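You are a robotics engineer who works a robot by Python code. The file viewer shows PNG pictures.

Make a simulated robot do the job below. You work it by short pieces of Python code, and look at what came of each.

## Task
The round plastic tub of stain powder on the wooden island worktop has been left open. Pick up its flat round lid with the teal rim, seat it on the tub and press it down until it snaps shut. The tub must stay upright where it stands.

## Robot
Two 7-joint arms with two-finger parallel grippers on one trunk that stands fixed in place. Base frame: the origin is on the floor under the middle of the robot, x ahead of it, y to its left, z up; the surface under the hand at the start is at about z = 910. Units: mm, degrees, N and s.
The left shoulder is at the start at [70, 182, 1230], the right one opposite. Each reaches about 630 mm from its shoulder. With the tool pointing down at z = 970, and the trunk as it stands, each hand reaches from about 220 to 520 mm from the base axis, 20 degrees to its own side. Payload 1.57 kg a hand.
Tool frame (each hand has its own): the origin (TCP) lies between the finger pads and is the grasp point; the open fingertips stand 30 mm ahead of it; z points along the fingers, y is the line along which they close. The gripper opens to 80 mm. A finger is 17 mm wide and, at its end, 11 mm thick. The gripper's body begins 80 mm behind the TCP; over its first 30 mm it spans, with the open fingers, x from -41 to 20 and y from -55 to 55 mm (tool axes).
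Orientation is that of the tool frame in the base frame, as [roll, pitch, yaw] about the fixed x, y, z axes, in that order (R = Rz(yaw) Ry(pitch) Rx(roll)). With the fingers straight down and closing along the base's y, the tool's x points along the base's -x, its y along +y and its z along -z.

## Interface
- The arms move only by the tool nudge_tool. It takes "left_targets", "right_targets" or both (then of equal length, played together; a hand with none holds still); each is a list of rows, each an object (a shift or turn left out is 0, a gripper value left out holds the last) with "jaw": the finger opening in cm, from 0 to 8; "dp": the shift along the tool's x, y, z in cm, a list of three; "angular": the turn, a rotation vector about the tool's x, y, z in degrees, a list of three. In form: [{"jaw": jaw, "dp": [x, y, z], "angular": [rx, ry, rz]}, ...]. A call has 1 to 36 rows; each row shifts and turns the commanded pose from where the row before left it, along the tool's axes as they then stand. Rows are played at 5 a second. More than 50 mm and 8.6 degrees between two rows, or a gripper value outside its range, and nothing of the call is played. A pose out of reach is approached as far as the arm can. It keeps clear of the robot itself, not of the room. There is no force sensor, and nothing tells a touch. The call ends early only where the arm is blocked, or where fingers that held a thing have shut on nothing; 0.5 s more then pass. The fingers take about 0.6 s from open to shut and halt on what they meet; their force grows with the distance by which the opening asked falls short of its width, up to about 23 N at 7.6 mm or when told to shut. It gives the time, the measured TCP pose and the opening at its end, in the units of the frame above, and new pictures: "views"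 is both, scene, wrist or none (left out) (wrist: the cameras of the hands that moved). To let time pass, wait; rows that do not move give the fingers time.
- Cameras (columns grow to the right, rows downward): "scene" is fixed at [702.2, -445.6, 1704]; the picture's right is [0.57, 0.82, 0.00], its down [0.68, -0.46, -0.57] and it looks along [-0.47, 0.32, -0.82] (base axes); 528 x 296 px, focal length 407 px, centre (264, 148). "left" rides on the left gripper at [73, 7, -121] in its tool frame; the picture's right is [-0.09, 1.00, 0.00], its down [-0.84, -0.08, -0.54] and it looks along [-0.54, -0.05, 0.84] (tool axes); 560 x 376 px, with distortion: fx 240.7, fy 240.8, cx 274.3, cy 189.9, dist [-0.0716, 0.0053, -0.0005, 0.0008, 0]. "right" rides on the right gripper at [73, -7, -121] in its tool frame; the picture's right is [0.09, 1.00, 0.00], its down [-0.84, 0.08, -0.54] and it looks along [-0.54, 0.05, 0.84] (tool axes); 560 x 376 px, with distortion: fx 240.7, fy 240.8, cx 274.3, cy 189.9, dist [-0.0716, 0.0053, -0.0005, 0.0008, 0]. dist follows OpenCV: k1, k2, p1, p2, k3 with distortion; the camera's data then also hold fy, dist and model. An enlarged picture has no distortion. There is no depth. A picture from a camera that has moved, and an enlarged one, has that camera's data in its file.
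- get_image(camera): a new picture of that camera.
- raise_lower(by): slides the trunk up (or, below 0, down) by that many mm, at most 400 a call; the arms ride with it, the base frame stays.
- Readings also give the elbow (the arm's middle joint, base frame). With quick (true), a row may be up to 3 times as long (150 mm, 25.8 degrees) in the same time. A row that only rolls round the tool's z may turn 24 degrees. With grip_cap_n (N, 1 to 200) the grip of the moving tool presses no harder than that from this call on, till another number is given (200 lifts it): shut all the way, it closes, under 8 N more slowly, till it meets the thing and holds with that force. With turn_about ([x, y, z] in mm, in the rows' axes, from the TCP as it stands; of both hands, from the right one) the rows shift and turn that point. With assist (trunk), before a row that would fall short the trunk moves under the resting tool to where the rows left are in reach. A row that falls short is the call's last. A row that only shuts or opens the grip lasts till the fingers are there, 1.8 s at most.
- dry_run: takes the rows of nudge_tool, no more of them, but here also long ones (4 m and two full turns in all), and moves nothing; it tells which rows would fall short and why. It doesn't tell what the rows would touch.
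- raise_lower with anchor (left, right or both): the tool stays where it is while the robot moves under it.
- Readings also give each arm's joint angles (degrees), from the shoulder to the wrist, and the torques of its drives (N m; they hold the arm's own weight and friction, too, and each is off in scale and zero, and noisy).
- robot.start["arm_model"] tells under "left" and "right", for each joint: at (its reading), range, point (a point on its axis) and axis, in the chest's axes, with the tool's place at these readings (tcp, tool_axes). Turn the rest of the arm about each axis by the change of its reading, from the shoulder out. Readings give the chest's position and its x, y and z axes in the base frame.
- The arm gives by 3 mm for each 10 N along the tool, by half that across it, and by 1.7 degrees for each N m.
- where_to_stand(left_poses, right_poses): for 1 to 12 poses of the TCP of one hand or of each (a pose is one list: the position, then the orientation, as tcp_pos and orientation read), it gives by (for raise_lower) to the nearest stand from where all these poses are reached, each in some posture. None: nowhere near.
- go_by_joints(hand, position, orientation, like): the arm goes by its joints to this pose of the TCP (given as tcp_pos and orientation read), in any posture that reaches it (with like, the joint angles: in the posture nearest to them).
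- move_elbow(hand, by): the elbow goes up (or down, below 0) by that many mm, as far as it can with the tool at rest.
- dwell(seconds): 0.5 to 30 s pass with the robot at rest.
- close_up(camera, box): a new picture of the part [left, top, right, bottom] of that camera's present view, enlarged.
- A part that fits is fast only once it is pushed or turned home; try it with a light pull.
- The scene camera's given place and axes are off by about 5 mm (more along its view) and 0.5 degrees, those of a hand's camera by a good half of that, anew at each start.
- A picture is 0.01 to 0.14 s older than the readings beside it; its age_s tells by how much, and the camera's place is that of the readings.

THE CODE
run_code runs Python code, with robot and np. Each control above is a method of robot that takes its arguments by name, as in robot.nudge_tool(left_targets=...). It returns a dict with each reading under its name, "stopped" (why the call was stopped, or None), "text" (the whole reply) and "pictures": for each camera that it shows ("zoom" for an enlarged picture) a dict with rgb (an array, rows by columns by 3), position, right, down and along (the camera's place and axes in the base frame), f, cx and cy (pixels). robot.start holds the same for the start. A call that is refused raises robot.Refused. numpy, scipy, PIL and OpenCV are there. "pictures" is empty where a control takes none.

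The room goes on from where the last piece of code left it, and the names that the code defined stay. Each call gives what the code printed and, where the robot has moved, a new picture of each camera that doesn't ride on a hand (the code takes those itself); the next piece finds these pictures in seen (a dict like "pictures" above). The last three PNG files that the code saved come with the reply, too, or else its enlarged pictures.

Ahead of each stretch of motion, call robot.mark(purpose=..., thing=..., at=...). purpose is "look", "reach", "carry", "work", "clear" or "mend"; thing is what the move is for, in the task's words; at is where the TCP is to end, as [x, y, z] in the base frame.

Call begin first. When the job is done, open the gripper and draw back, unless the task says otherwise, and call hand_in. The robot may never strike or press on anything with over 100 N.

Request:
begin()

```text
The code runs in /workdir/runs/start0.
time: 0.0
left_tcp_pos: [381.4, -19.6, 1190.9]
left_orientation: [-180.0, 0.0, -179.9]
left_width: 80.1
left_joint angles: [125.3, -8.4, -104.2, 45.5, -51.9, 101.3, -126.5]
left_joint torques: [6.22, 1.66, 1.84, -1.56, -0.02, -0.01, -0.05]
left_elbow: [249.3, 126.4, 1350.6]
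right_tcp_pos: [251.9, -340.7, 1147.2]
right_orientation: [179.8, -0.2, -179.9]
right_width: 79.9
right_joint angles: [24.4, 111.8, -5.3, 113.0, 116.6, -100.0, 19.5]
right_joint torques: [2.48, 4.36, 2.77, -1.26, -0.07, -0.05, 0.01]
right_elbow: [58.6, -385.9, 1311.7]
trunk travel left (down, up): [-868.0, 72.0]
chest position: [2.2, -3.1, 1230.7]
chest axes: [[1.0, -0.0002, -0.0021], [0.0002, 1.0, 0.002], [0.0021, -0.002, 1.0]]
at 0 s; pictures: scene
```

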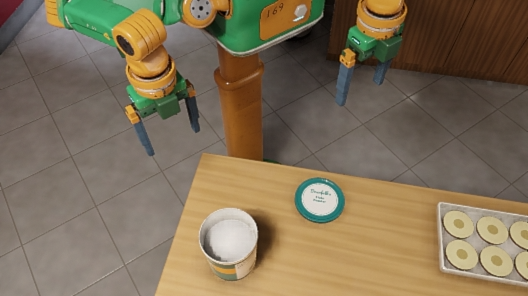

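```python
from PIL import Image
import json
print({k:v for k,v in robot.start.items() if k not in('pictures','text')})
def save(p,n): Image.fromarray(p['rgb']).save(n)
sc=robot.start['pictures']['scene']
print({k:v for k,v in sc.items() if k!='rgb'})
z1=robot.close_up(camera='scene',box=[180,195,280,295])['pictures']['zoom']
z2=robot.close_up(camera='scene',box=[280,160,360,240])['pictures']['zoom']
print({k:v for k,v in z1.items() if k!='rgb'},z1['rgb'].shape)
save(z1,'z1.png');save(z2,'z2.png')
l=robot.get_image(camera='left')['pictures']['left'];r=robot.get_image(camera='right')['pictures']['right']
print({k:v for k,v in l.items() if k!='rgb'})
Image.fromarray(np.vstack([l['rgb'],r['rgb']])).save('w.png')
```

```text
{'stopped': None, 'time': 0.0, 'left_tcp_pos': [381.4, -19.6, 1190.9], 'left_orientation': [-180.0, 0.0, -179.9], 'left_width': 80.1, 'left_joint angles': [125.3, -8.4, -104.2, 45.5, -51.9, 101.3, -126.5], 'left_joint torques': [6.22, 1.66, 1.84, -1.56, -0.02, -0.01, -0.05], 'left_elbow': [249.3, 126.4, 1350.6], 'right_tcp_pos': [251.9, -340.7, 1147.2], 'right_orientation': [179.8, -0.2, -179.9], 'right_width': 79.9, 'right_joint angles': [24.4, 111.8, -5.3, 113.0, 116.6, -100.0, 19.5], 'right_joint torques': [2.48, 4.36, 2.77, -1.26, -0.07, -0.05, 0.01], 'right_elbow': [58.6, -385.9, 1311.7], 'trunk travel left (down, up)': [-868.0, 72.0], 'chest position': [2.2, -3.1, 1230.7], 'chest axes': [[1.0, -0.0002, -0.0021], [0.0002, 1.0, 0.002], [0.0021, -0.002, 1.0]], 'arm_model': {'left': {'at': [125.25, -8.43, -104.23, 45.51, -51.87, 101.3, -126.53], 'range': [[-66.0, 170.0], [-23.0, 147.0], [-147.0, 147.0], [2.0, 144.0], [-164.0, 164.0], [-115.0, 115.0], [-172.0, 172.0]], 'point': [[67.4, 132.2, -0.3], [67.4, 184.4, -0.4], [120.3, 174.9, 37.1], [244.2, 131.2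, 118.4], [294.4, 93.2, 144.9], [374.4, -14.6, 172.5], [374.6, -14.8, 117.5]], 'axis': [[0.0, -1.0, 0.002], [-0.5789, 0.0016, 0.8154], [-0.8066, 0.1455, -0.5729], [0.5905, 0.2417, -0.77], [-0.5841, 0.7864, -0.2011], [0.8027, 0.5964, 0.0008], [-0.0038, 0.0037, 1.0]], 'slides': [False, False, False, False, False, False, False], 'tcp': [375.2, -15.4, -37.5], 'tool_axes': [[-1.0, -0.0015, -0.0038], [-0.0015, 1.0, -0.0037], [0.0038, -0.0037, -1.0]]}, 'right': {'at': [24.38, 111.79, -5.31, 112.99, 116.56, -100.0, 19.54], 'range': [[-66.0, 170.0], [-23.0, 147.0], [-147.0, 147.0], [2.0, 144.0], [-164.0, 164.0], [-115.0, 115.0], [-172.0, 172.0]], 'point': [[67.4, -127.4, 0.2], [67.4, -179.6, 0.3], [57.4, -240.4, 22.5], [54.9, -383.0, 82.0], [119.8, -381.1, 103.2], [246.8, -335.6, 127.3], [247.0, -335.8, 72.3]], 'axis': [[0.0, -1.0, 0.002], [-0.9099, -0.0008, -0.4147], [-0.154, -0.9279, 0.3396], [-0.2993, 0.3713, 0.8789], [0.927, 0.3314, 0.1756], [0.336, -0.9419, 0.0036], [0.0032, -0.0027, -1.0]], 'slides': [False, False, False, False, False, False, False], 'tcp': [247.5, -336.2, -82.7], 'tool_axes': [[-1.0, -0.0016, -0.0032], [-0.0016, 1.0, -0.0027], [0.0032, -0.0027, -1.0]]}}}
{'position': array([ 702.2, -445.6, 1704. ]), 'right': array([0.5651, 0.825 , 0.    ]), 'down': array([ 0.6766, -0.4635, -0.5722]), 'along': array([-0.472 ,  0.3233, -0.8201]), 'f': 406.6, 'cx': 264.0, 'cy': 148.0, 'age_s': 0.097}
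{'position': array([ 702.2, -445.6, 1704. ]), 'right': array([0.5651, 0.825 , 0.    ]), 'down': array([ 0.6766, -0.4635, -0.5722]), 'along': array([-0.472 ,  0.3233, -0.8201]), 'f': 1203.6, 'cx': 364.6, 'cy': -139.1, 'age_s': 0.097} (296, 528, 3)
{'position': array([ 307.1,  -13.7, 1312.3]), 'right': array([9.00e-02, 9.96e-01, 8.00e-04]), 'down': array([ 0.8367, -0.0761,  0.5424]), 'along': array([ 0.5402, -0.0481, -0.8401]), 'f': 240.7, 'cx': 274.3, 'cy': 189.9, 'fy': 240.8, 'dist': array([-0.0716,  0.0053, -0.0005,  0.0008,  0.    ]), 'model': 'radial', 'age_s': 0.076}
at 0 s; pictures: z1.png, z2.png, w.png
```

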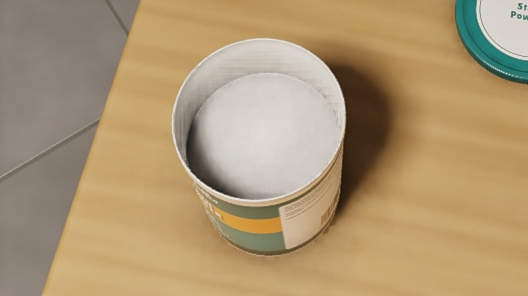

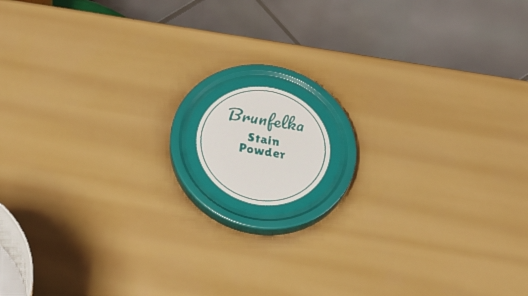

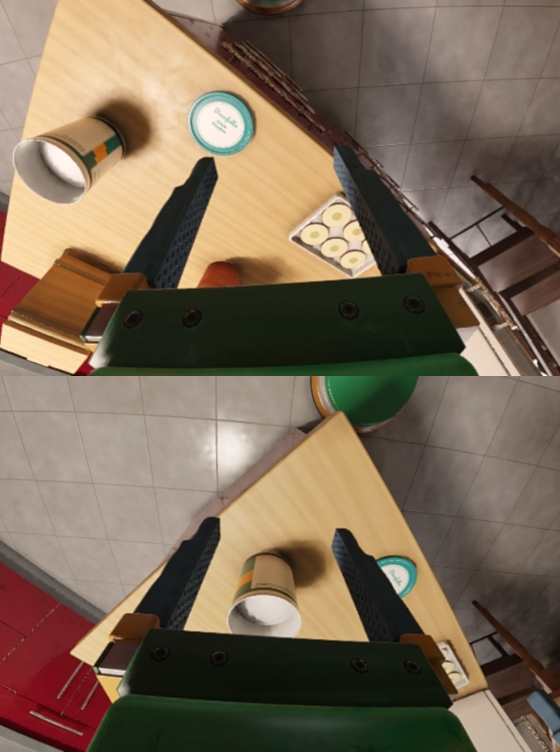

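```python
import cv2
from scipy.spatial.transform import Rotation as Rot
from scipy.optimize import least_squares
def ray(p,u,v):
    if 'dist' in p and p.get('dist') is not None:
        K=np.array([[p['f'],0,p['cx']],[0,p.get('fy',p['f']),p['cy']],[0,0,1]])
        x,y=cv2.undistortPoints(np.array([[[u,v]]],float),K,np.array(p['dist']))[0,0]
    else:
        x,y=(u-p['cx'])/p['f'],(v-p['cy'])/p.get('fy',p['f'])
    d=p['along']+x*p['right']+y*p['down']
    return np.array(p['position']),d/np.linalg.norm(d)
def atz(p,u,v,z):
    o,d=ray(p,u,v);return o+d*(z-o[2])/d[2]
def proj(p,X):
    X=np.atleast_2d(X)-p['position']
    x=X@p['right']/(X@p['along']);y=X@p['down']/(X@p['along'])
    if p.get('dist') is not None:
        k1,k2,p1,p2,k3=p['dist'];r2=x*x+y*y;s=1+k1*r2+k2*r2**2+k3*r2**3
        x,y=x*s+2*p1*x*y+p2*(r2+2*x*x),y*s+p1*(r2+2*y*y)+2*p2*x*y
    return np.c_[p['cx']+p['f']*x,p['cy']+p.get('fy',p['f'])*y]
for uv in [(170,145),(358,152),(262,65),(266,234)]: print(atz(z2,*uv,915))
for uv in [(203,153),(156,295),(528,205),(350,177)]: print('edge',atz(sc,*uv,910))
zl1=robot.close_up(camera='left',box=[175,80,265,165])['pictures']['zoom']
zl2=robot.close_up(camera='left',box=[5,100,135,215])['pictures']['zoom']
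zr1=robot.close_up(camera='right',box=[215,165,315,270])['pictures']['zoom']
save(zl1,'a.png');save(zl2,'b.png');save(zr1,'c.png')
```

```text
[ 397.69796465 -156.38088462  915.        ]
[463.64475827 -68.24112697 915.        ]
[385.64464259 -77.41033224 915.        ]
[ 473.65687913 -145.46120568  915.        ]
edge [ 175.71344516 -259.53513329  910.        ]
edge [ 410.34743612 -494.62192405  910.        ]
edge [693.17133905 254.62612276 910.        ]
edge [421.62584764 -16.98246643 910.        ]
at 0 s; pictures: a.png, b.png, c.png
```

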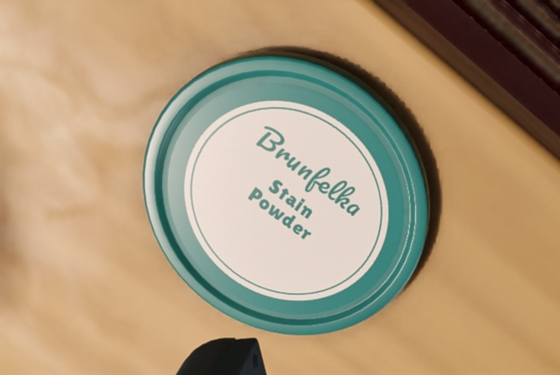

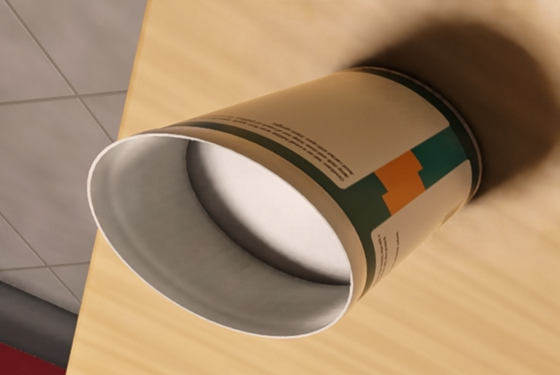

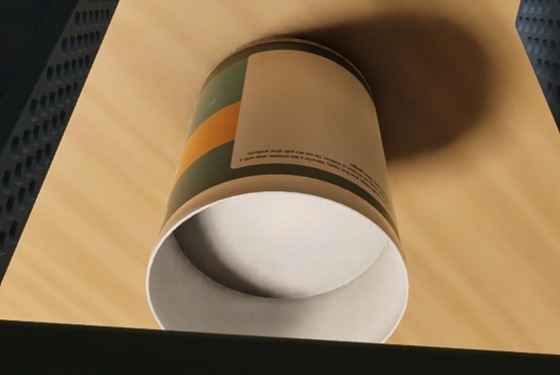

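```python
def up(p,n,s=2):
    im=Image.fromarray(p['rgb']);im.resize((im.width*s,im.height*s),Image.BICUBIC).save(n)
zs=robot.close_up(camera='scene',box=[292,174,348,226])['pictures']['zoom']
zl=robot.close_up(camera='left',box=[184,88,258,160])['pictures']['zoom']
zr=robot.close_up(camera='right',box=[365,170,430,232])['pictures']['zoom']
up(zs,'a.png');up(zl,'b.png');up(zr,'c.png')
```

```text
at 0 s; pictures: a.png, b.png, c.png
```

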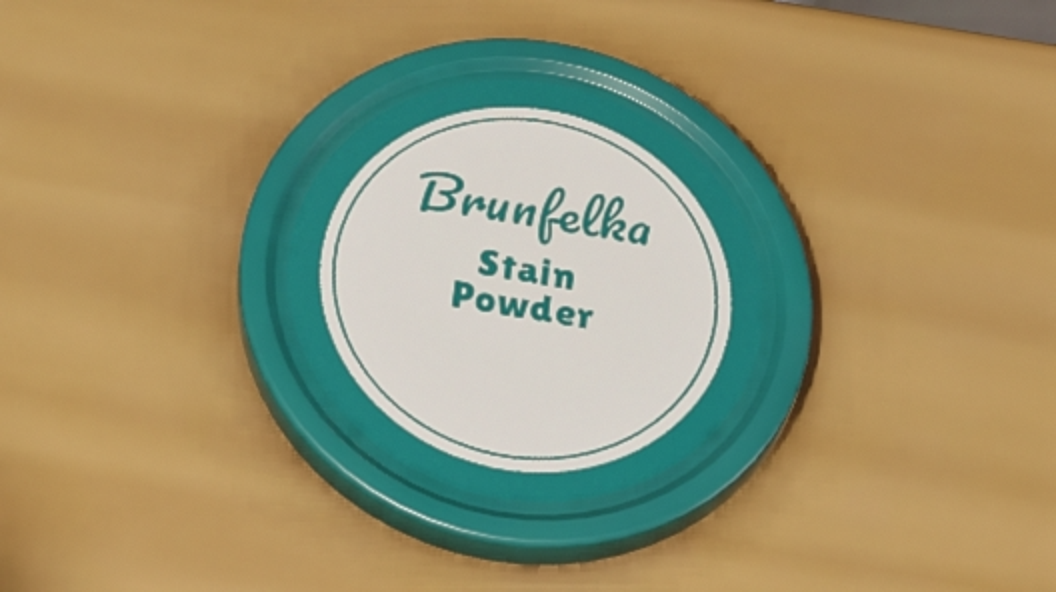

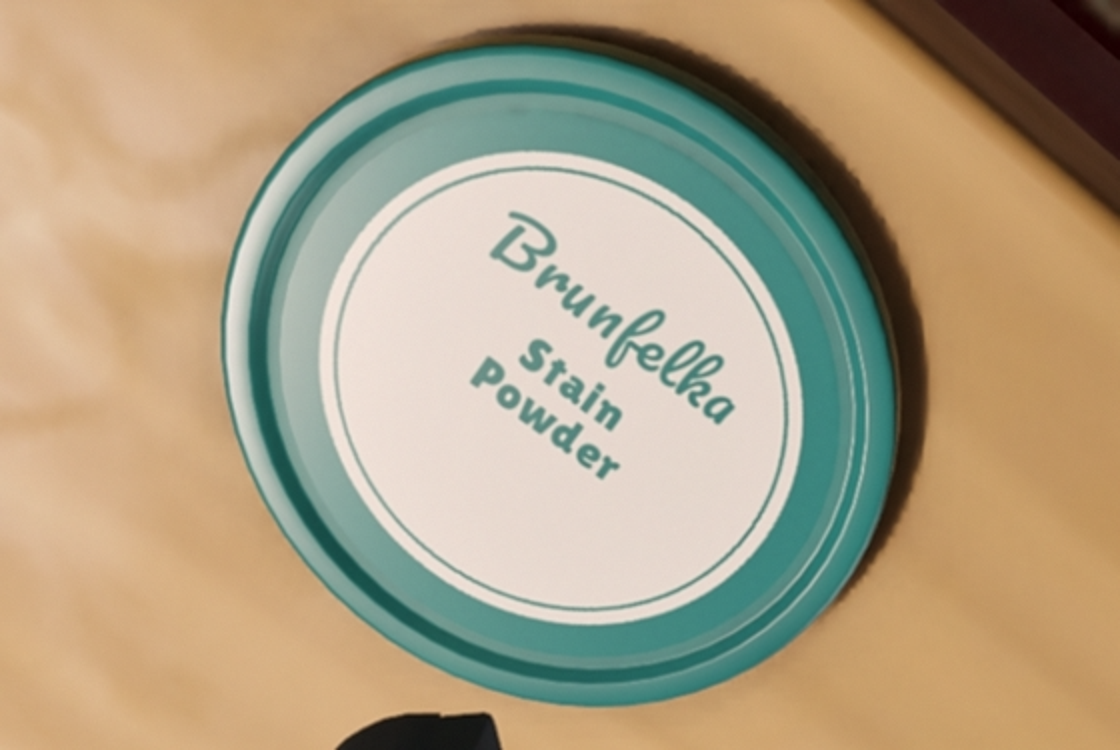

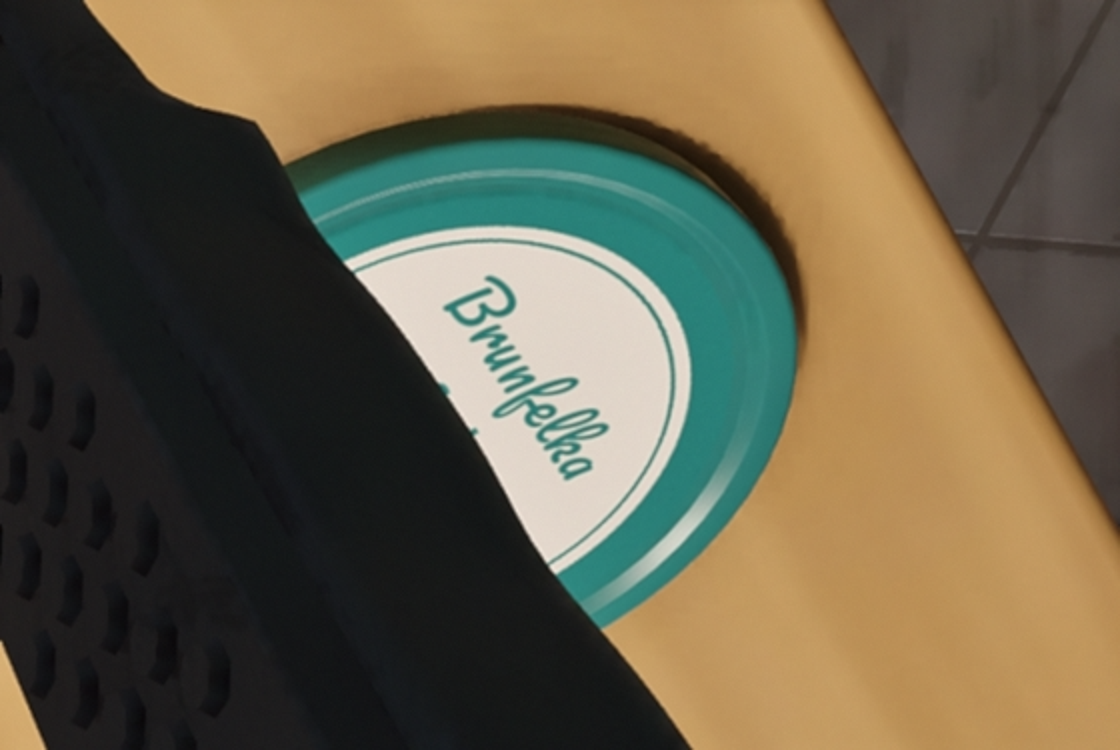

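```python
def label_pts(p):
    rgb=p['rgb'].astype(int)
    m=((rgb[...,0]>170)&(rgb[...,2]>165)&(abs(rgb[...,0]-rgb[...,2])<35)&(rgb[...,0]>=rgb[...,1]-8)).astype(np.uint8)
    m=cv2.morphologyEx(m,cv2.MORPH_CLOSE,np.ones((5,5),np.uint8))
    cs,_=cv2.findContours(m,cv2.RETR_EXTERNAL,cv2.CHAIN_APPROX_NONE)
    return max(cs,key=cv2.contourArea)[:,0,:].astype(float)
def fitc(P):
    A=np.c_[2*P[:,:2],np.ones(len(P))];s=np.linalg.lstsq(A,(P[:,:2]**2).sum(1),rcond=None)[0]
    r=np.sqrt(s[2]+s[0]**2+s[1]**2);return s[0],s[1],r,np.std(np.hypot(P[:,0]-s[0],P[:,1]-s[1]))
def back(p,pts,z): return np.array([atz(p,u,v,z) for u,v in pts])
Ls=label_pts(zs);Ll=label_pts(zl);Lr=label_pts(zr)
Lr=np.array([q for q in Lr if (q[0]-176)*(285-130)-(q[1]-130)*(277-176)>2500])
for z in (910,915,920,925):
    print(z,[np.round(fitc(back(p,L,z)),1) for p,L in((zs,Ls),(zl,Ll),(zr,Lr))])
zt=robot.close_up(camera='scene',box=[192,203,266,285])['pictures']['zoom']
up(zt,'a.png');up(zl2,'b.png');up(zr1,'c.png')
```

```text
910 [array([ 4.264e+02, -1.089e+02,  3.880e+01,  1.000e-01]), array([ 4.273e+02, -1.168e+02,  4.000e+01,  1.000e-01]), array([ 4.249e+02, -1.085e+02,  3.870e+01,  1.000e-01])]
915 [array([ 4.281e+02, -1.110e+02,  3.860e+01,  1.000e-01]), array([ 4.258e+02, -1.155e+02,  3.950e+01,  1.000e-01]), array([ 4.215e+02, -1.119e+02,  3.820e+01,  1.000e-01])]
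920 [array([ 4.299e+02, -1.132e+02,  3.830e+01,  1.000e-01]), array([ 4.243e+02, -1.142e+02,  3.900e+01,  1.000e-01]), array([ 4.180e+02, -1.152e+02,  3.760e+01,  1.000e-01])]
925 [array([ 4.316e+02, -1.153e+02,  3.810e+01,  1.000e-01]), array([ 4.229e+02, -1.129e+02,  3.850e+01,  1.000e-01]), array([ 4.146e+02, -1.185e+02,  3.710e+01,  1.000e-01])]
at 0 s; pictures: a.png, b.png, c.png
```

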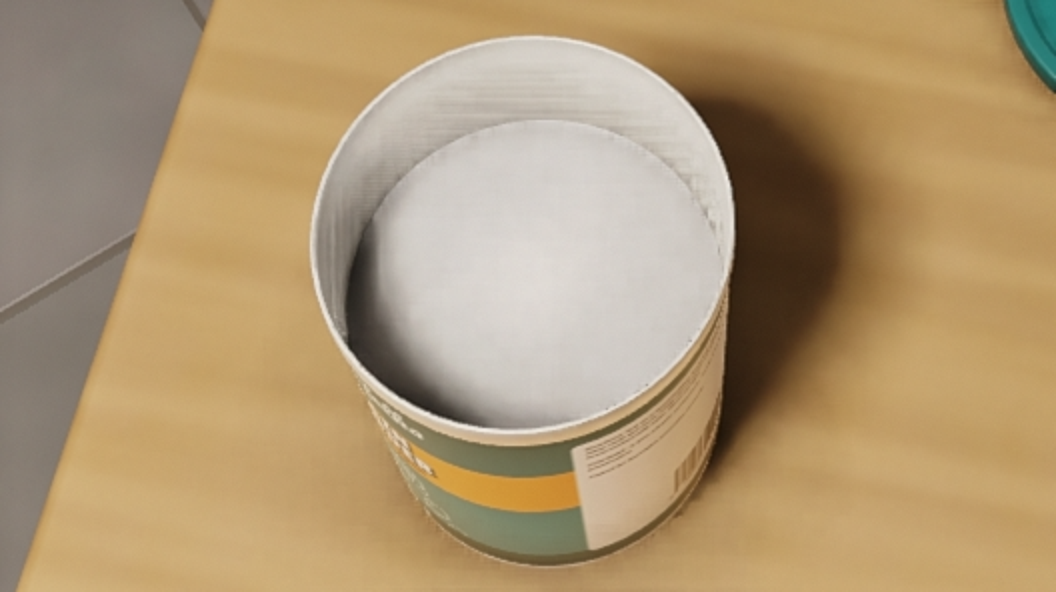

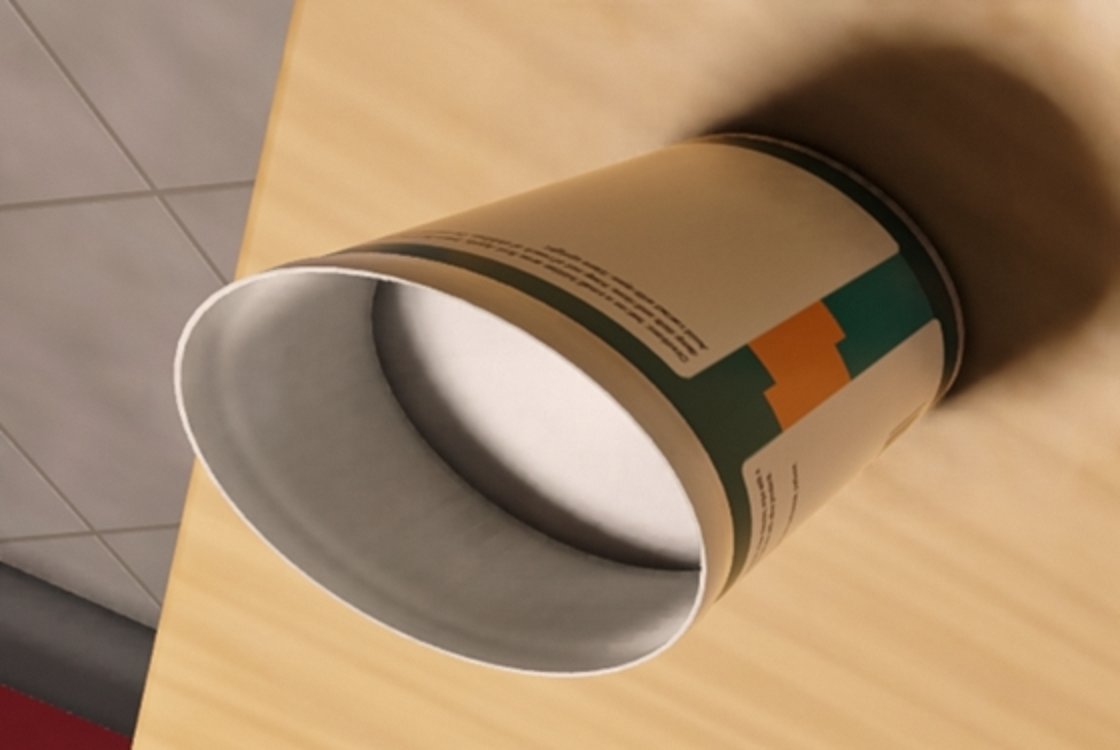

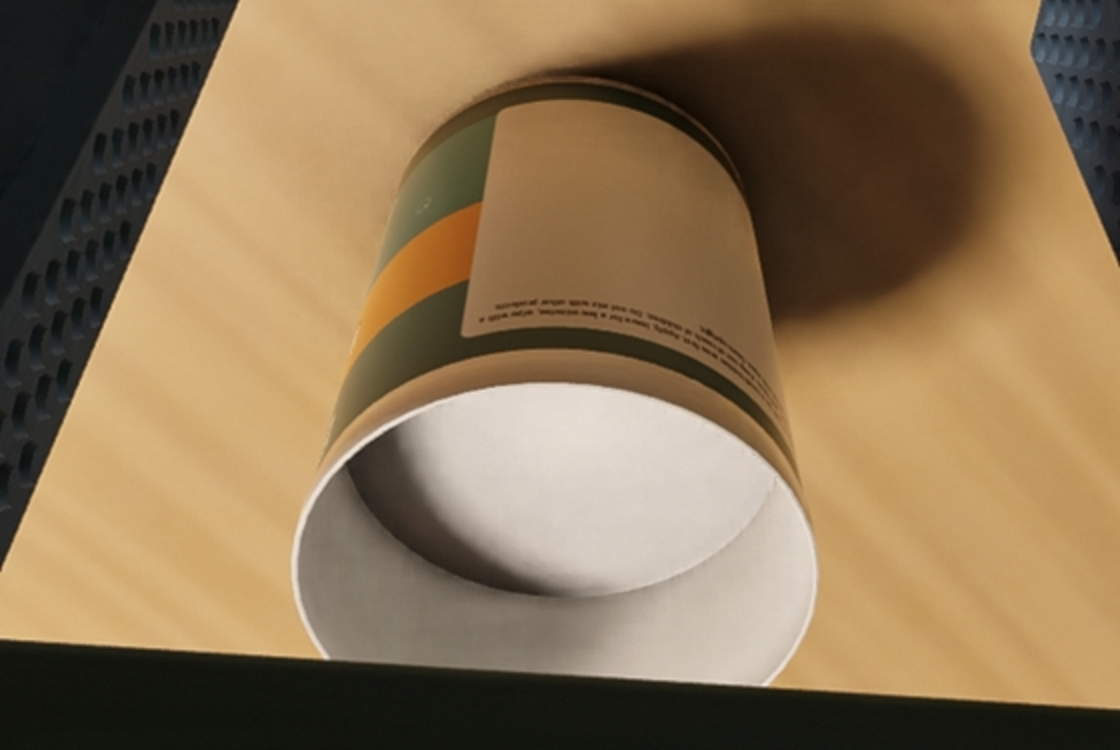

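```python
np.set_printoptions(suppress=True,precision=2,linewidth=160)
h=lambda a:(np.array(a,float)+.5)/2-.5
Ts=h([(535,36),(420,65),(345,135),(311,240),(335,335),(400,405),(510,435),(600,419),(690,350),(735,230),(712,135),(640,62)])
Tl=h([(175,380),(195,315),(240,280),(310,266),(420,281),(530,331),(630,410),(690,500),(705,570),(685,635),(640,665),(570,677),(470,660),(350,606),(250,525),(195,450)])
Tr=h([(291,565),(310,495),(360,441),(450,398),(550,381),(650,394),(740,438),(800,505),(818,575),(805,635),(770,682),(325,655),(300,612)])
for z in (1020,1025,1030,1035,1040,1045,1050):
    print(z,[np.round(fitc(back(p,L,z)),1) for p,L in((zt,Ts),(zl2,Tl),(zr1,Tr))])
Bs=h([(440,525),(490,556),(550,567),(610,556),(670,519),(705,475)])
Bl=h([(710,135),(760,134),(830,158),(890,200),(940,262),(963,330),(955,380)])
Br=h([(420,148),(470,103),(520,80),(575,74),(640,87),(700,122),(738,175)])
for z in (905,910,915):
    print(z,[np.round(fitc(back(p,L,z)),1) for p,L in((zt,Bs),(zl2,Bl),(zr1,Br))])
Os=h([(239,270),(270,160),(370,70),(510,38),(650,70),(760,165),(812,290)])
Ol=h([(221,340),(250,210),(350,92),(520,44),(700,90),(830,220),(895,400),(860,560),(750,670),(600,707),(420,662),(290,530)])
for z in (912,916):print(z,fitc(back(zs,Os,z)),fitc(back(zl,Ol,z)))
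print('edge',back(zs,h([(775,2),(1055,45)]),910),back(zl,h([(865,0),(1119,220)]),910),back(zr,h([(828,0),(1119,540)]),910))
```

```text
1020 [array([ 427.7, -334.8,   52.5,    0.2]), array([ 437. , -360.5,   55.2,    0.3]), array([ 437.9, -335.9,   53.6,    0.2])]
1025 [array([ 429.7, -335.6,   52.1,    0.2]), array([ 434.8, -354.6,   54.2,    0.3]), array([ 432.7, -336.1,   52.5,    0.2])]
1030 [array([ 431.7, -336.5,   51.7,    0.2]), array([ 432.6, -348.6,   53.3,    0.3]), array([ 427.4, -336.3,   51.4,    0.2])]
1035 [array([ 433.8, -337.3,   51.3,    0.2]), array([ 430.4, -342.7,   52.4,    0.3]), array([ 422.2, -336.5,   50.3,    0.2])]
1040 [array([ 435.8, -338.1,   50.9,    0.2]), array([ 428.2, -336.8,   51.4,    0.3]), array([ 417. , -336.7,   49.2,    0.2])]
1045 [array([ 437.8, -338.9,   50.5,    0.2]), array([ 425.9, -330.8,   50.5,    0.3]), array([ 411.8, -336.9,   48.1,    0.2])]
1050 [array([ 439.8, -339.7,   50.2,    0.2]), array([ 423.7, -324.9,   49.5,    0.3]), array([ 406.6, -337.1,   47.1,    0.2])]
905 [array([ 430.1, -334.9,   46.8,    0.1]), array([ 432.7, -349. ,   47.4,    0.2]), array([ 427.6, -336.1,   44.6,    0.2])]
910 [array([ 431.8, -335.6,   46.5,    0.1]), array([ 431.1, -344.9,   46.8,    0.2]), array([ 424.2, -336.2,   44. ,    0.2])]
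915 [array([ 433.5, -336.3,   46.2,    0.1]), array([ 429.6, -340.8,   46.2,    0.2]), array([ 420.8, -336.3,   43.4,    0.2])]
912 (np.float64(426.9660216408771), np.float64(-109.56271933709434), np.float64(54.808971040238674), np.float64(0.24492437651536655)) (np.float64(426.86744776597544), np.float64(-116.00731782109347), np.float64(55.719267057169944), np.float64(0.48790337837420317))
916 (np.float64(428.3560922386516), np.float64(-111.25987732023418), np.float64(54.53215805518636), np.float64(0.2436873847148122)) (np.float64(425.6706708709798), np.float64(-114.98501137275332), np.float64(55.16249196791475), np.float64(0.4830280011235459))
edge [[405.13 -27.62 910.  ]
 [444.23  11.79 910.  ]] [[370.11 -56.9  910.  ]
 [406.51 -20.86 910.  ]] [[344.48 -79.18 910.  ]
 [434.91   9.69 910.  ]]
at 0 s; pictures: none, as the robot has not moved
```

```python
zfl=robot.close_up(camera='scene',box=[320,40,410,115])['pictures']['zoom']
zfr=robot.close_up(camera='scene',box=[120,85,215,165])['pictures']['zoom']
ze=robot.close_up(camera='left',box=[170,0,400,190])['pictures']['zoom']
up(zfl,'a.png');up(zfr,'b.png');up(ze,'c.png')
```

```text
at 0 s; pictures: a.png, b.png, c.png
```

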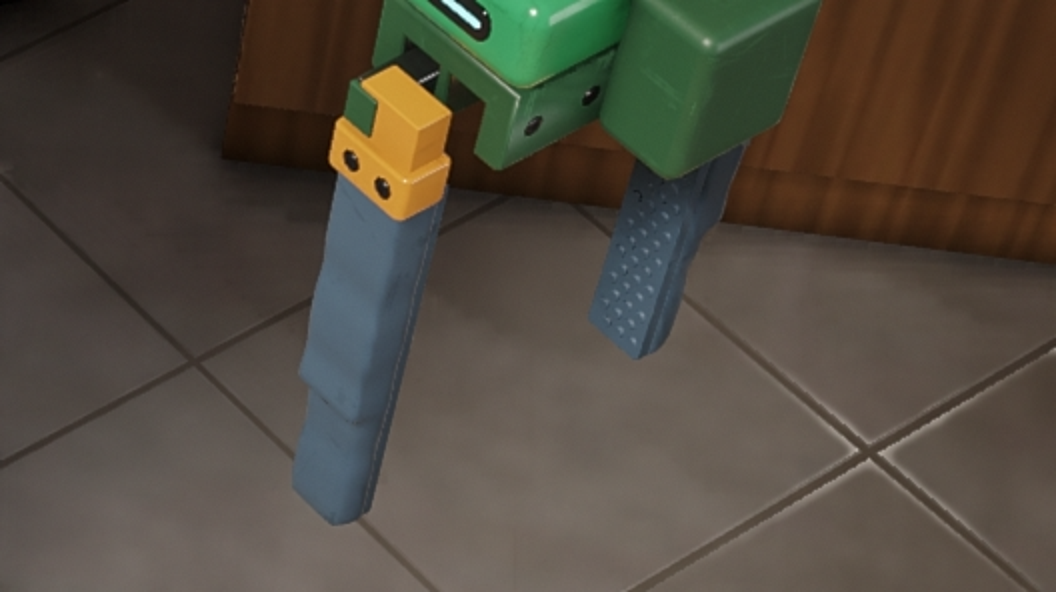

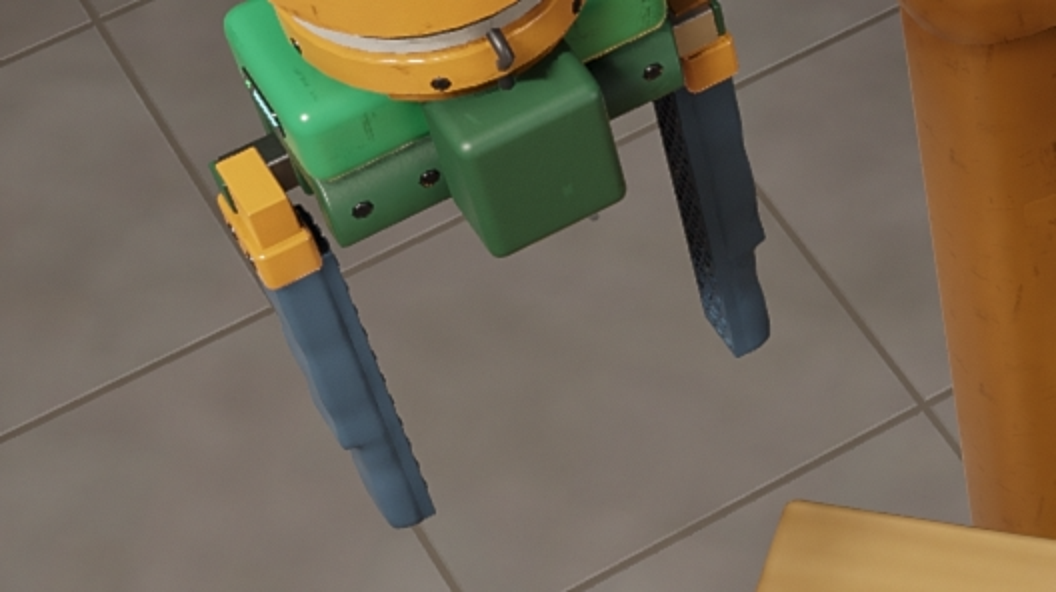

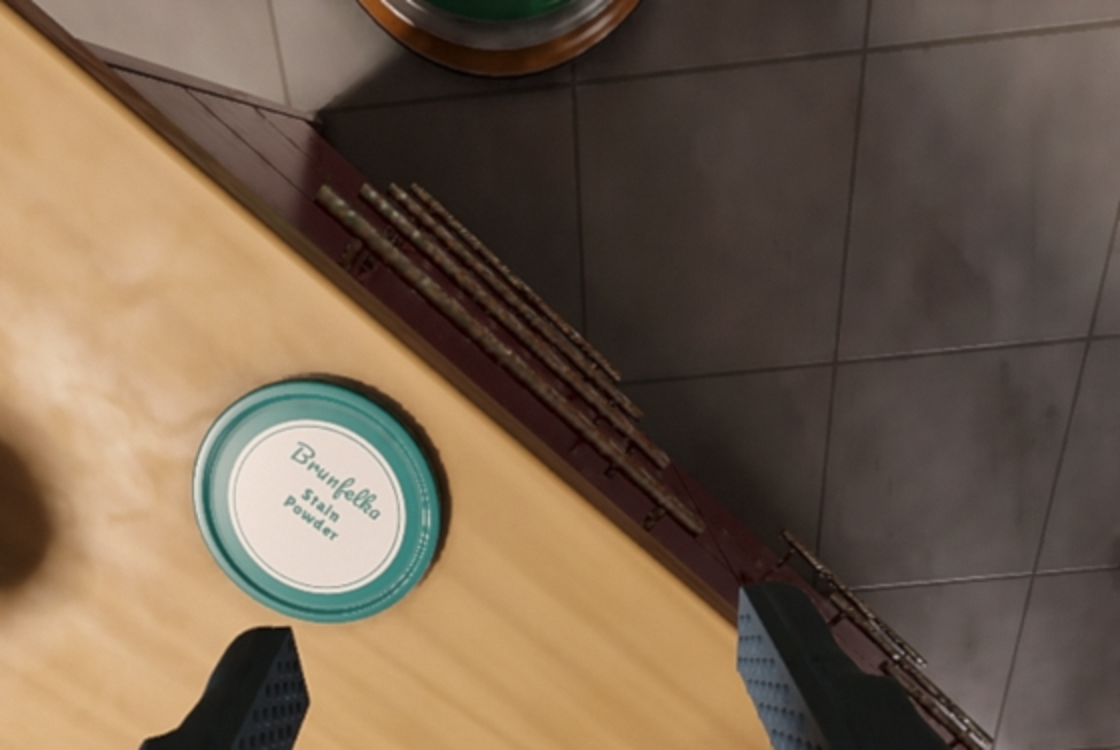

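```python
zfL=robot.close_up(camera='left',box=[190,125,360,200])['pictures']['zoom']
zfR=robot.close_up(camera='right',box=[190,125,360,200])['pictures']['zoom']
S0=robot.start
def pose(s,hand): return np.array(s[hand+'_tcp_pos'],float),Rot.from_euler('xyz',s[hand+'_orientation'],degrees=True).as_matrix()
def tips(s,hand):
    p,R=pose(s,hand);w=s[hand+'_width']/2
    return np.array([p+R@np.array([x,y,30]) for y in(-w,w) for x in (8.5,-8.5)])
def draw(p,Xs,n,s=2,rad=2):
    im=np.array(Image.fromarray(p['rgb']).resize((p['rgb'].shape[1]*s,p['rgb'].shape[0]*s),Image.BICUBIC))
    for X,c in zip(Xs,[(255,0,0),(0,0,255),(255,0,255),(0,255,0),(255,255,0)]):
        for u,v in (proj(p,X)+.5)*s-.5: cv2.circle(im,(int(round(u)),int(round(v))),rad,c,-1)
    Image.fromarray(im).save(n)
draw(zfL,[tips(S0,'left')],'a.png');draw(zfR,[tips(S0,'right')],'b.png')
for p,hd in((zfL,'left'),(zfR,'right'),(zfl,'left'),(zfr,'right')): print((proj(p,tips(S0,hd))+.5)*2-.5)
```

```text
[[177.21 333.68]
 [211.19 473.12]
 [942.48 267.92]
 [935.96 414.13]]
[[156.74 254.51]
 [163.98 403.21]
 [930.43 322.05]
 [896.16 463.83]]
[[316.76 450.9 ]
 [366.37 497.8 ]
 [578.42 305.83]
 [629.12 349.52]]
[[381.85 446.76]
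 [412.97 495.3 ]
 [677.58 296.76]
 [710.82 341.99]]
at 0 s; pictures: a.png, b.png
```

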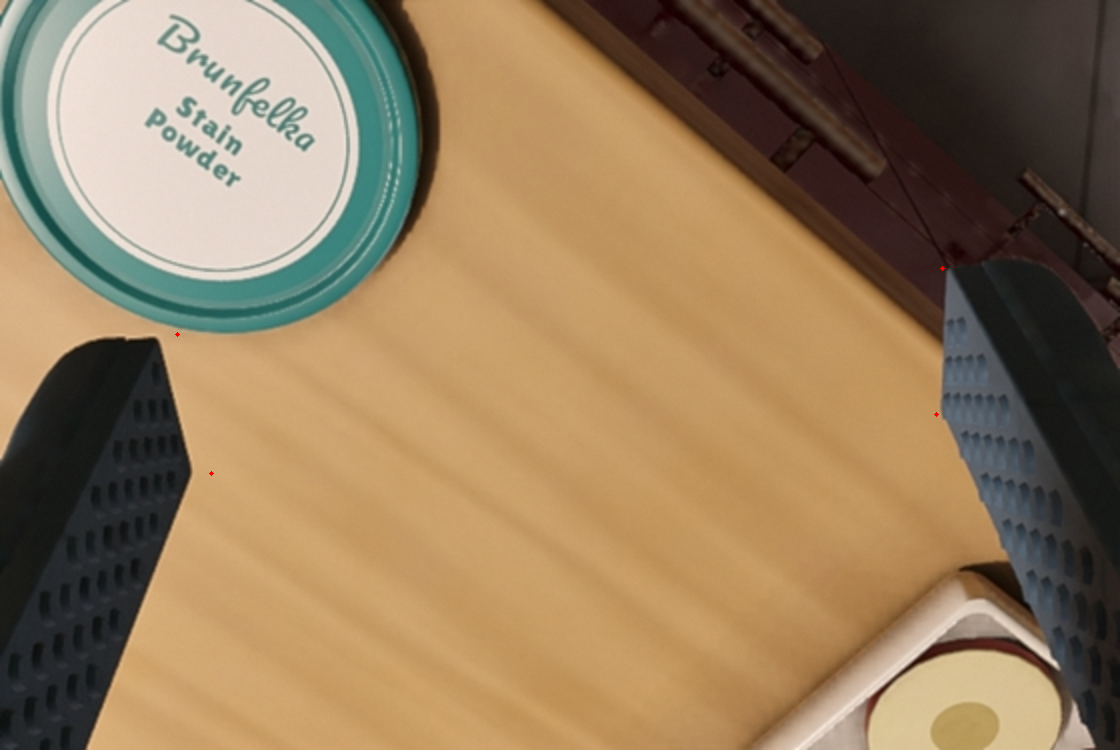

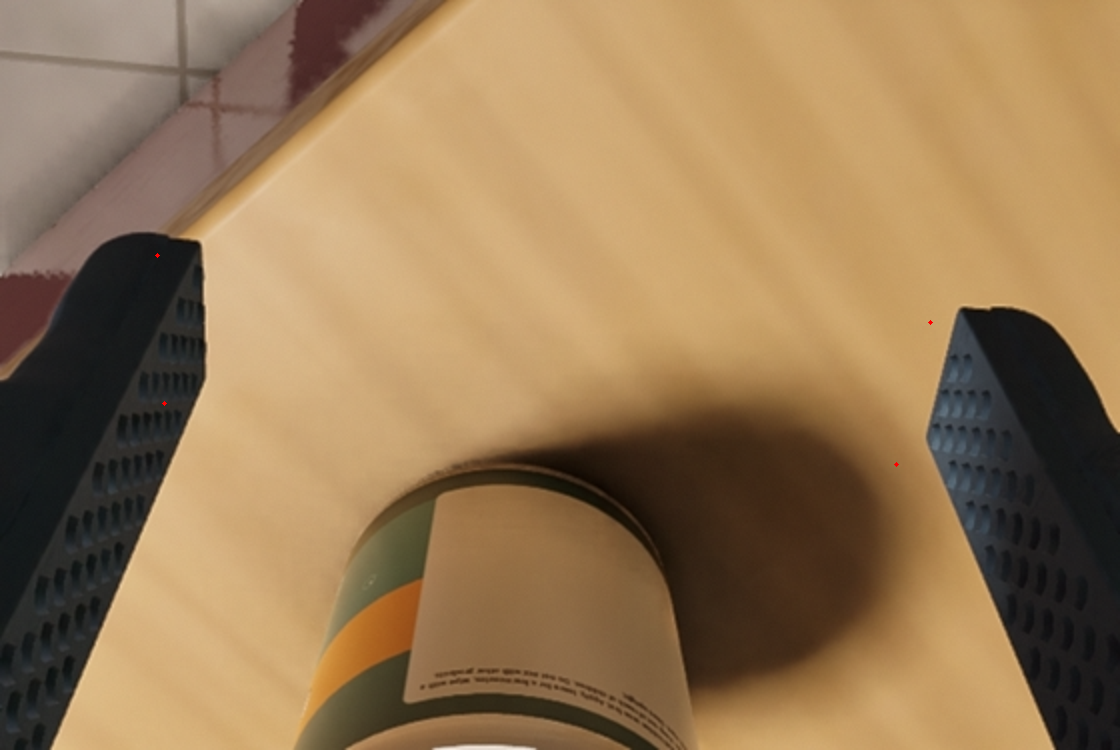

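```python
def corr(p,c):
    B=np.array([p['right'],p['down'],p['along']]).T
    U,_,Vt=np.linalg.svd(B);B=U@Vt
    B2=B@Rot.from_rotvec(np.radians(c[3:6])).as_matrix()
    q=dict(p);q['position']=np.array(p['position'])+B@c[:3];q['right'],q['down'],q['along']=B2.T;return q
def rays(p,uv):
    uv=np.atleast_2d(uv)
    d=p['along']+np.outer((uv[:,0]-p['cx'])/p['f'],p['right'])+np.outer((uv[:,1]-p['cy'])/p['f'],p['down'])
    return d/np.linalg.norm(d,axis=1)[:,None]
def back(p,uv,z):
    d=rays(p,uv);return p['position']+d*((z-p['position'][2])/d[:,2])[:,None]
def r_circ(p,uv,c,z,r):
    P=back(p,uv,z);return (np.hypot(P[:,0]-c[0],P[:,1]-c[1])-r)*np.sqrt(min(1,10/len(uv)))
def r_pt(p,uv,X):
    X=np.atleast_2d(X);dep=(X-p['position'])@p['along']
    return ((proj(p,X)-uv)*(dep/p['f'])[:,None]).ravel()
V={'scene':np.zeros(6),'left':np.zeros(6),'right':np.zeros(6),'lid':np.array([425,-113,917,38.5]),'tub':np.array([428,-338,1034,51.5,911,46.]),'edge':np.array([0.785,302,909.])}
tl,tr=tips(S0,'left'),tips(S0,'right')
def r_edge(p,uv,e):
    P=back(p,uv,e[2]);return P[:,0]*np.sin(e[0])-P[:,1]*np.cos(e[0])-e[1]
OBS=[lambda v:v['scene']/np.array([3,3,6,.4,.4,.4]),lambda v:v['left']/np.array([2,2,3.5,.25,.25,.25]),lambda v:v['right']/np.array([2,2,3.5,.25,.25,.25])]
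for cam,p,L in(('scene',zs,Ls[::8]),('left',zl,Ll[::8]),('right',zr,Lr[::8])):
    OBS.append(lambda v,cam=cam,p=p,L=L:r_circ(corr(p,v[cam]),L,v['lid'],v['lid'][2],v['lid'][3])/.25)
for cam,p,T,B in(('scene',zt,Ts,Bs),('left',zl2,Tl,Bl),('right',zr1,Tr,Br)):
    OBS.append(lambda v,cam=cam,p=p,L=T:r_circ(corr(p,v[cam]),L,v['tub'],v['tub'][2],v['tub'][3])/.4)
    OBS.append(lambda v,cam=cam,p=p,L=B:r_circ(corr(p,v[cam]),L,v['tub'],v['tub'][4],v['tub'][5])/1.)
OBS+= [lambda v:r_pt(corr(zfL,v['left']),h([(158,337),(191,472),(947,266),(941,410)]),tl)/.4,
 lambda v:r_pt(corr(zfR,v['right']),h([(201,241),(206,380),(961,308),(926,440)]),tr)/.4,
 lambda v:r_pt(corr(zfl,v['scene']),h([(370,513),(588,320),(638,360)]),tl[1:])/1,
 lambda v:r_pt(corr(zfr,v['scene']),h([(436,514),(704,316),(737,358)]),tr[1:])/1,
 lambda v:r_edge(corr(zs,v['scene']),h([(775,2),(1055,45)]),v['edge'])/1,
 lambda v:r_edge(corr(zfr,v['scene']),h([(800,500),(1055,541)]),v['edge'])/1,
 lambda v:r_edge(corr(ze,v['left']),h([(0,0),(738,628)]),v['edge'])/1.5,
 lambda v:r_edge(corr(zr,v['right']),h([(828,0),(1119,540)]),v['edge'])/1]
def solve(show=True):
    global V
    ks=list(V);ix=np.cumsum([0]+[len(V[k]) for k in ks])
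    un=lambda x:{k:x[ix[i]:ix[i+1]] for i,k in enumerate(ks)}
    s=least_squares(lambda x:np.concatenate([np.ravel(o(un(x))) for o in OBS]),np.concatenate([V[k] for k in ks]))
    V=un(s.x);sd=un(np.sqrt(np.diag(np.linalg.pinv(s.jac.T@s.jac))))
    if show:
        for k in ks:print(k,V[k],'+-',sd[k])
        print([round(float(np.sqrt(np.mean(np.square(o(V))))),1) for o in OBS])
solve()
for z in (912,916):print(z,np.array(fitc(back(corr(zs,V['scene']),Os,z))),np.array(fitc(back(corr(zl,V['left']),Ol,z))))
```

```text
scene [ 0.5  -1.12 -7.    0.14 -0.32  0.13] +- [1.68 1.74 1.25 0.13 0.12 0.1 ]
left [ 1.48 -0.14  4.36  0.09 -0.27  0.16] +- [0.4  0.42 0.61 0.12 0.11 0.08]
right [-3.98  1.46 -3.72 -0.33  0.04  0.01] +- [0.38 0.47 0.61 0.14 0.1  0.11]
lid [ 424.98 -113.93  918.     38.78] +- [0.5  0.39 0.85 0.08]
tub [ 429.56 -339.91 1034.11   51.89  912.29   45.82] +- [0.47 0.37 0.64 0.11 1.5  0.56]
edge [  0.78 301.74 908.07] +- [0.   1.07 1.69]
[0.6, 0.8, 1.1, 0.2, 0.2, 0.2, 0.5, 0.2, 0.7, 0.3, 0.6, 0.5, 0.9, 0.8, 0.7, 1.2, 0.1, 0.2, 0.3, 0.4]
912 [ 422.65 -111.18   55.22    0.24] [ 426.88 -115.26   55.2     0.47]
916 [ 424.07 -112.86   54.94    0.24] [ 425.7  -114.22   54.64    0.47]
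at 0 s; pictures: none, as the robot has not moved
```

```python
from scipy.spatial.transform import Slerp
from scipy.interpolate import CubicSpline
CMD={hd:pose(S0,hd) for hd in('left','right')}
def to_rows(hand,poses,start=None):
    p,R=start or CMD[hand];rows=[]
    for q in poses:
        row={'dp':(R.T@(q[0]-p)/10).tolist(),'angular':Rot.from_matrix(R.T@q[1]).as_rotvec(degrees=True).tolist()}
        if len(q)>2 and q[2] is not None: row['jaw']=float(q[2])/10
        rows.append(row);p,R=q[0],q[1]
    return rows
def bez(P,t):
    P=[np.array(q,float) for q in P]
    while len(P)>1:P=[a*(1-t)+b*t for a,b in zip(P,P[1:])]
    return P[0]
def path(start,ctrl,R1,n,j0=None,j1=None,rend=1.,ease=.6):
    p0,R0=start[:2];sl=Slerp([0,1],Rot.from_matrix([R0,R1]));out=[]
    for i in range(1,n+1):
        t=i/n;s=(1-ease)*t+ease*(3*t*t-2*t**3)
        out.append((bez([p0]+list(ctrl),s),sl(min(1,s/rend)).as_matrix(),None if j1 is None else j0+(j1-j0)*min(1,s/.7)))
    return out
a=V['edge'][0];nn=np.array([-np.sin(a),np.cos(a),0]);tt=np.array([np.cos(a),np.sin(a),0]);Z=np.array([0,0,1.])
print(np.degrees(a),nn)
C0=np.array([*V['lid'][:2],0]);d0=-C0@nn-V['edge'][1];print('dist to edge',d0)
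C1=C0+nn*(d0-34)
def Rh(yaw,pitch=0):
    y,p=np.radians([yaw,pitch]);z=np.array([np.cos(y)*np.cos(p),np.sin(y)*np.cos(p),-np.sin(p)]);x=np.array([np.sin(y),-np.cos(y),0]);return np.array([x,np.cross(z,x),z]).T
yaw0=np.degrees(a)-90
RL=Rh(yaw0)
th=np.radians(8);zR=-Z*np.cos(th)-nn*np.sin(th);RR=np.array([np.cross(tt,zR),tt,zR]).T
def pushTCP(C,zc): return C-nn*50.9+Z*zc-RR@np.array([8.5,0,30])
Lpre=C1+nn*(54.7+30+25)+Z*915;Lg=C1+nn*74.7+Z*914.5
Rpre=pushTCP(C0-nn*12,945)
print(RL,RR,Lpre,Rpre)
T=np.array([*V['tub'][:2],0])
R2=Rh(-55,6);Lt=T-R2[:,2]*74.7+Z*1043
print(robot.dry_run(left_targets=to_rows('left',[(Lpre,RL),(Lg,RL),(Lg+Z*160,RL),(Lt+Z*30,R2),(Lt,R2)]))['text'])
print(robot.dry_run(right_targets=to_rows('right',[(Rpre,RR),(pushTCP(C0-nn*10,913),RR),(pushTCP(C1,913),RR),(T+Z*1150,RR),(T+Z*1060,RR)]))['text'])
# lid's lower edge
for z in(906,908,910,912):
    P=back(corr(zs,V['scene']),h([(300,458),(380,526),(470,558),(550,565),(640,552),(730,502)]),z);Q=back(corr(zr,V['right']),h([(300,160),(370,132),(450,115)]),z)
    print(z,np.hypot(*(P[:,:2]-C0[:2]).T),np.hypot(*(Q[:,:2]-C0[:2]).T))
```

```text
44.88369326526446 [-0.71  0.71  0.  ]
dist to edge 78.87903967918146
[[-0.71 -0.    0.71]
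 [-0.71  0.   -0.71]
 [ 0.   -1.   -0.  ]] [[-0.7   0.71  0.1 ]
 [ 0.7   0.71 -0.1 ]
 [-0.14  0.   -0.99]] [315.9  -4.4 915. ] [ 472.36 -161.5   975.89]
left hand would fall short: row 4, 5 (row 4: the arm would meet the robot's body; short by 148.0 mm and 7.0 degrees; another posture of the arm reaches the last pose; with assist the robot looks for a place from which the rows are in reach)
right hand would fall short: row 1, 2, 3, 4 (row 1: joint 1, 2 at its end (1 is at the shoulder); short by 66.0 mm and 9.0 degrees; another posture of the arm reaches the last pose; with assist the robot looks for a place from which the rows are in reach)
906 [53.45 53.5  52.84 52.71 53.57 54.39] [50.59 51.11 51.57]
908 [54.15 54.4  53.79 53.61 54.31 54.82] [52.16 52.59 52.87]
910 [54.87 55.3  54.74 54.51 55.06 55.28] [53.73 54.08 54.19]
912 [55.59 56.2  55.69 55.42 55.81 55.75] [55.31 55.57 55.52]
at 0 s; pictures: scene
```

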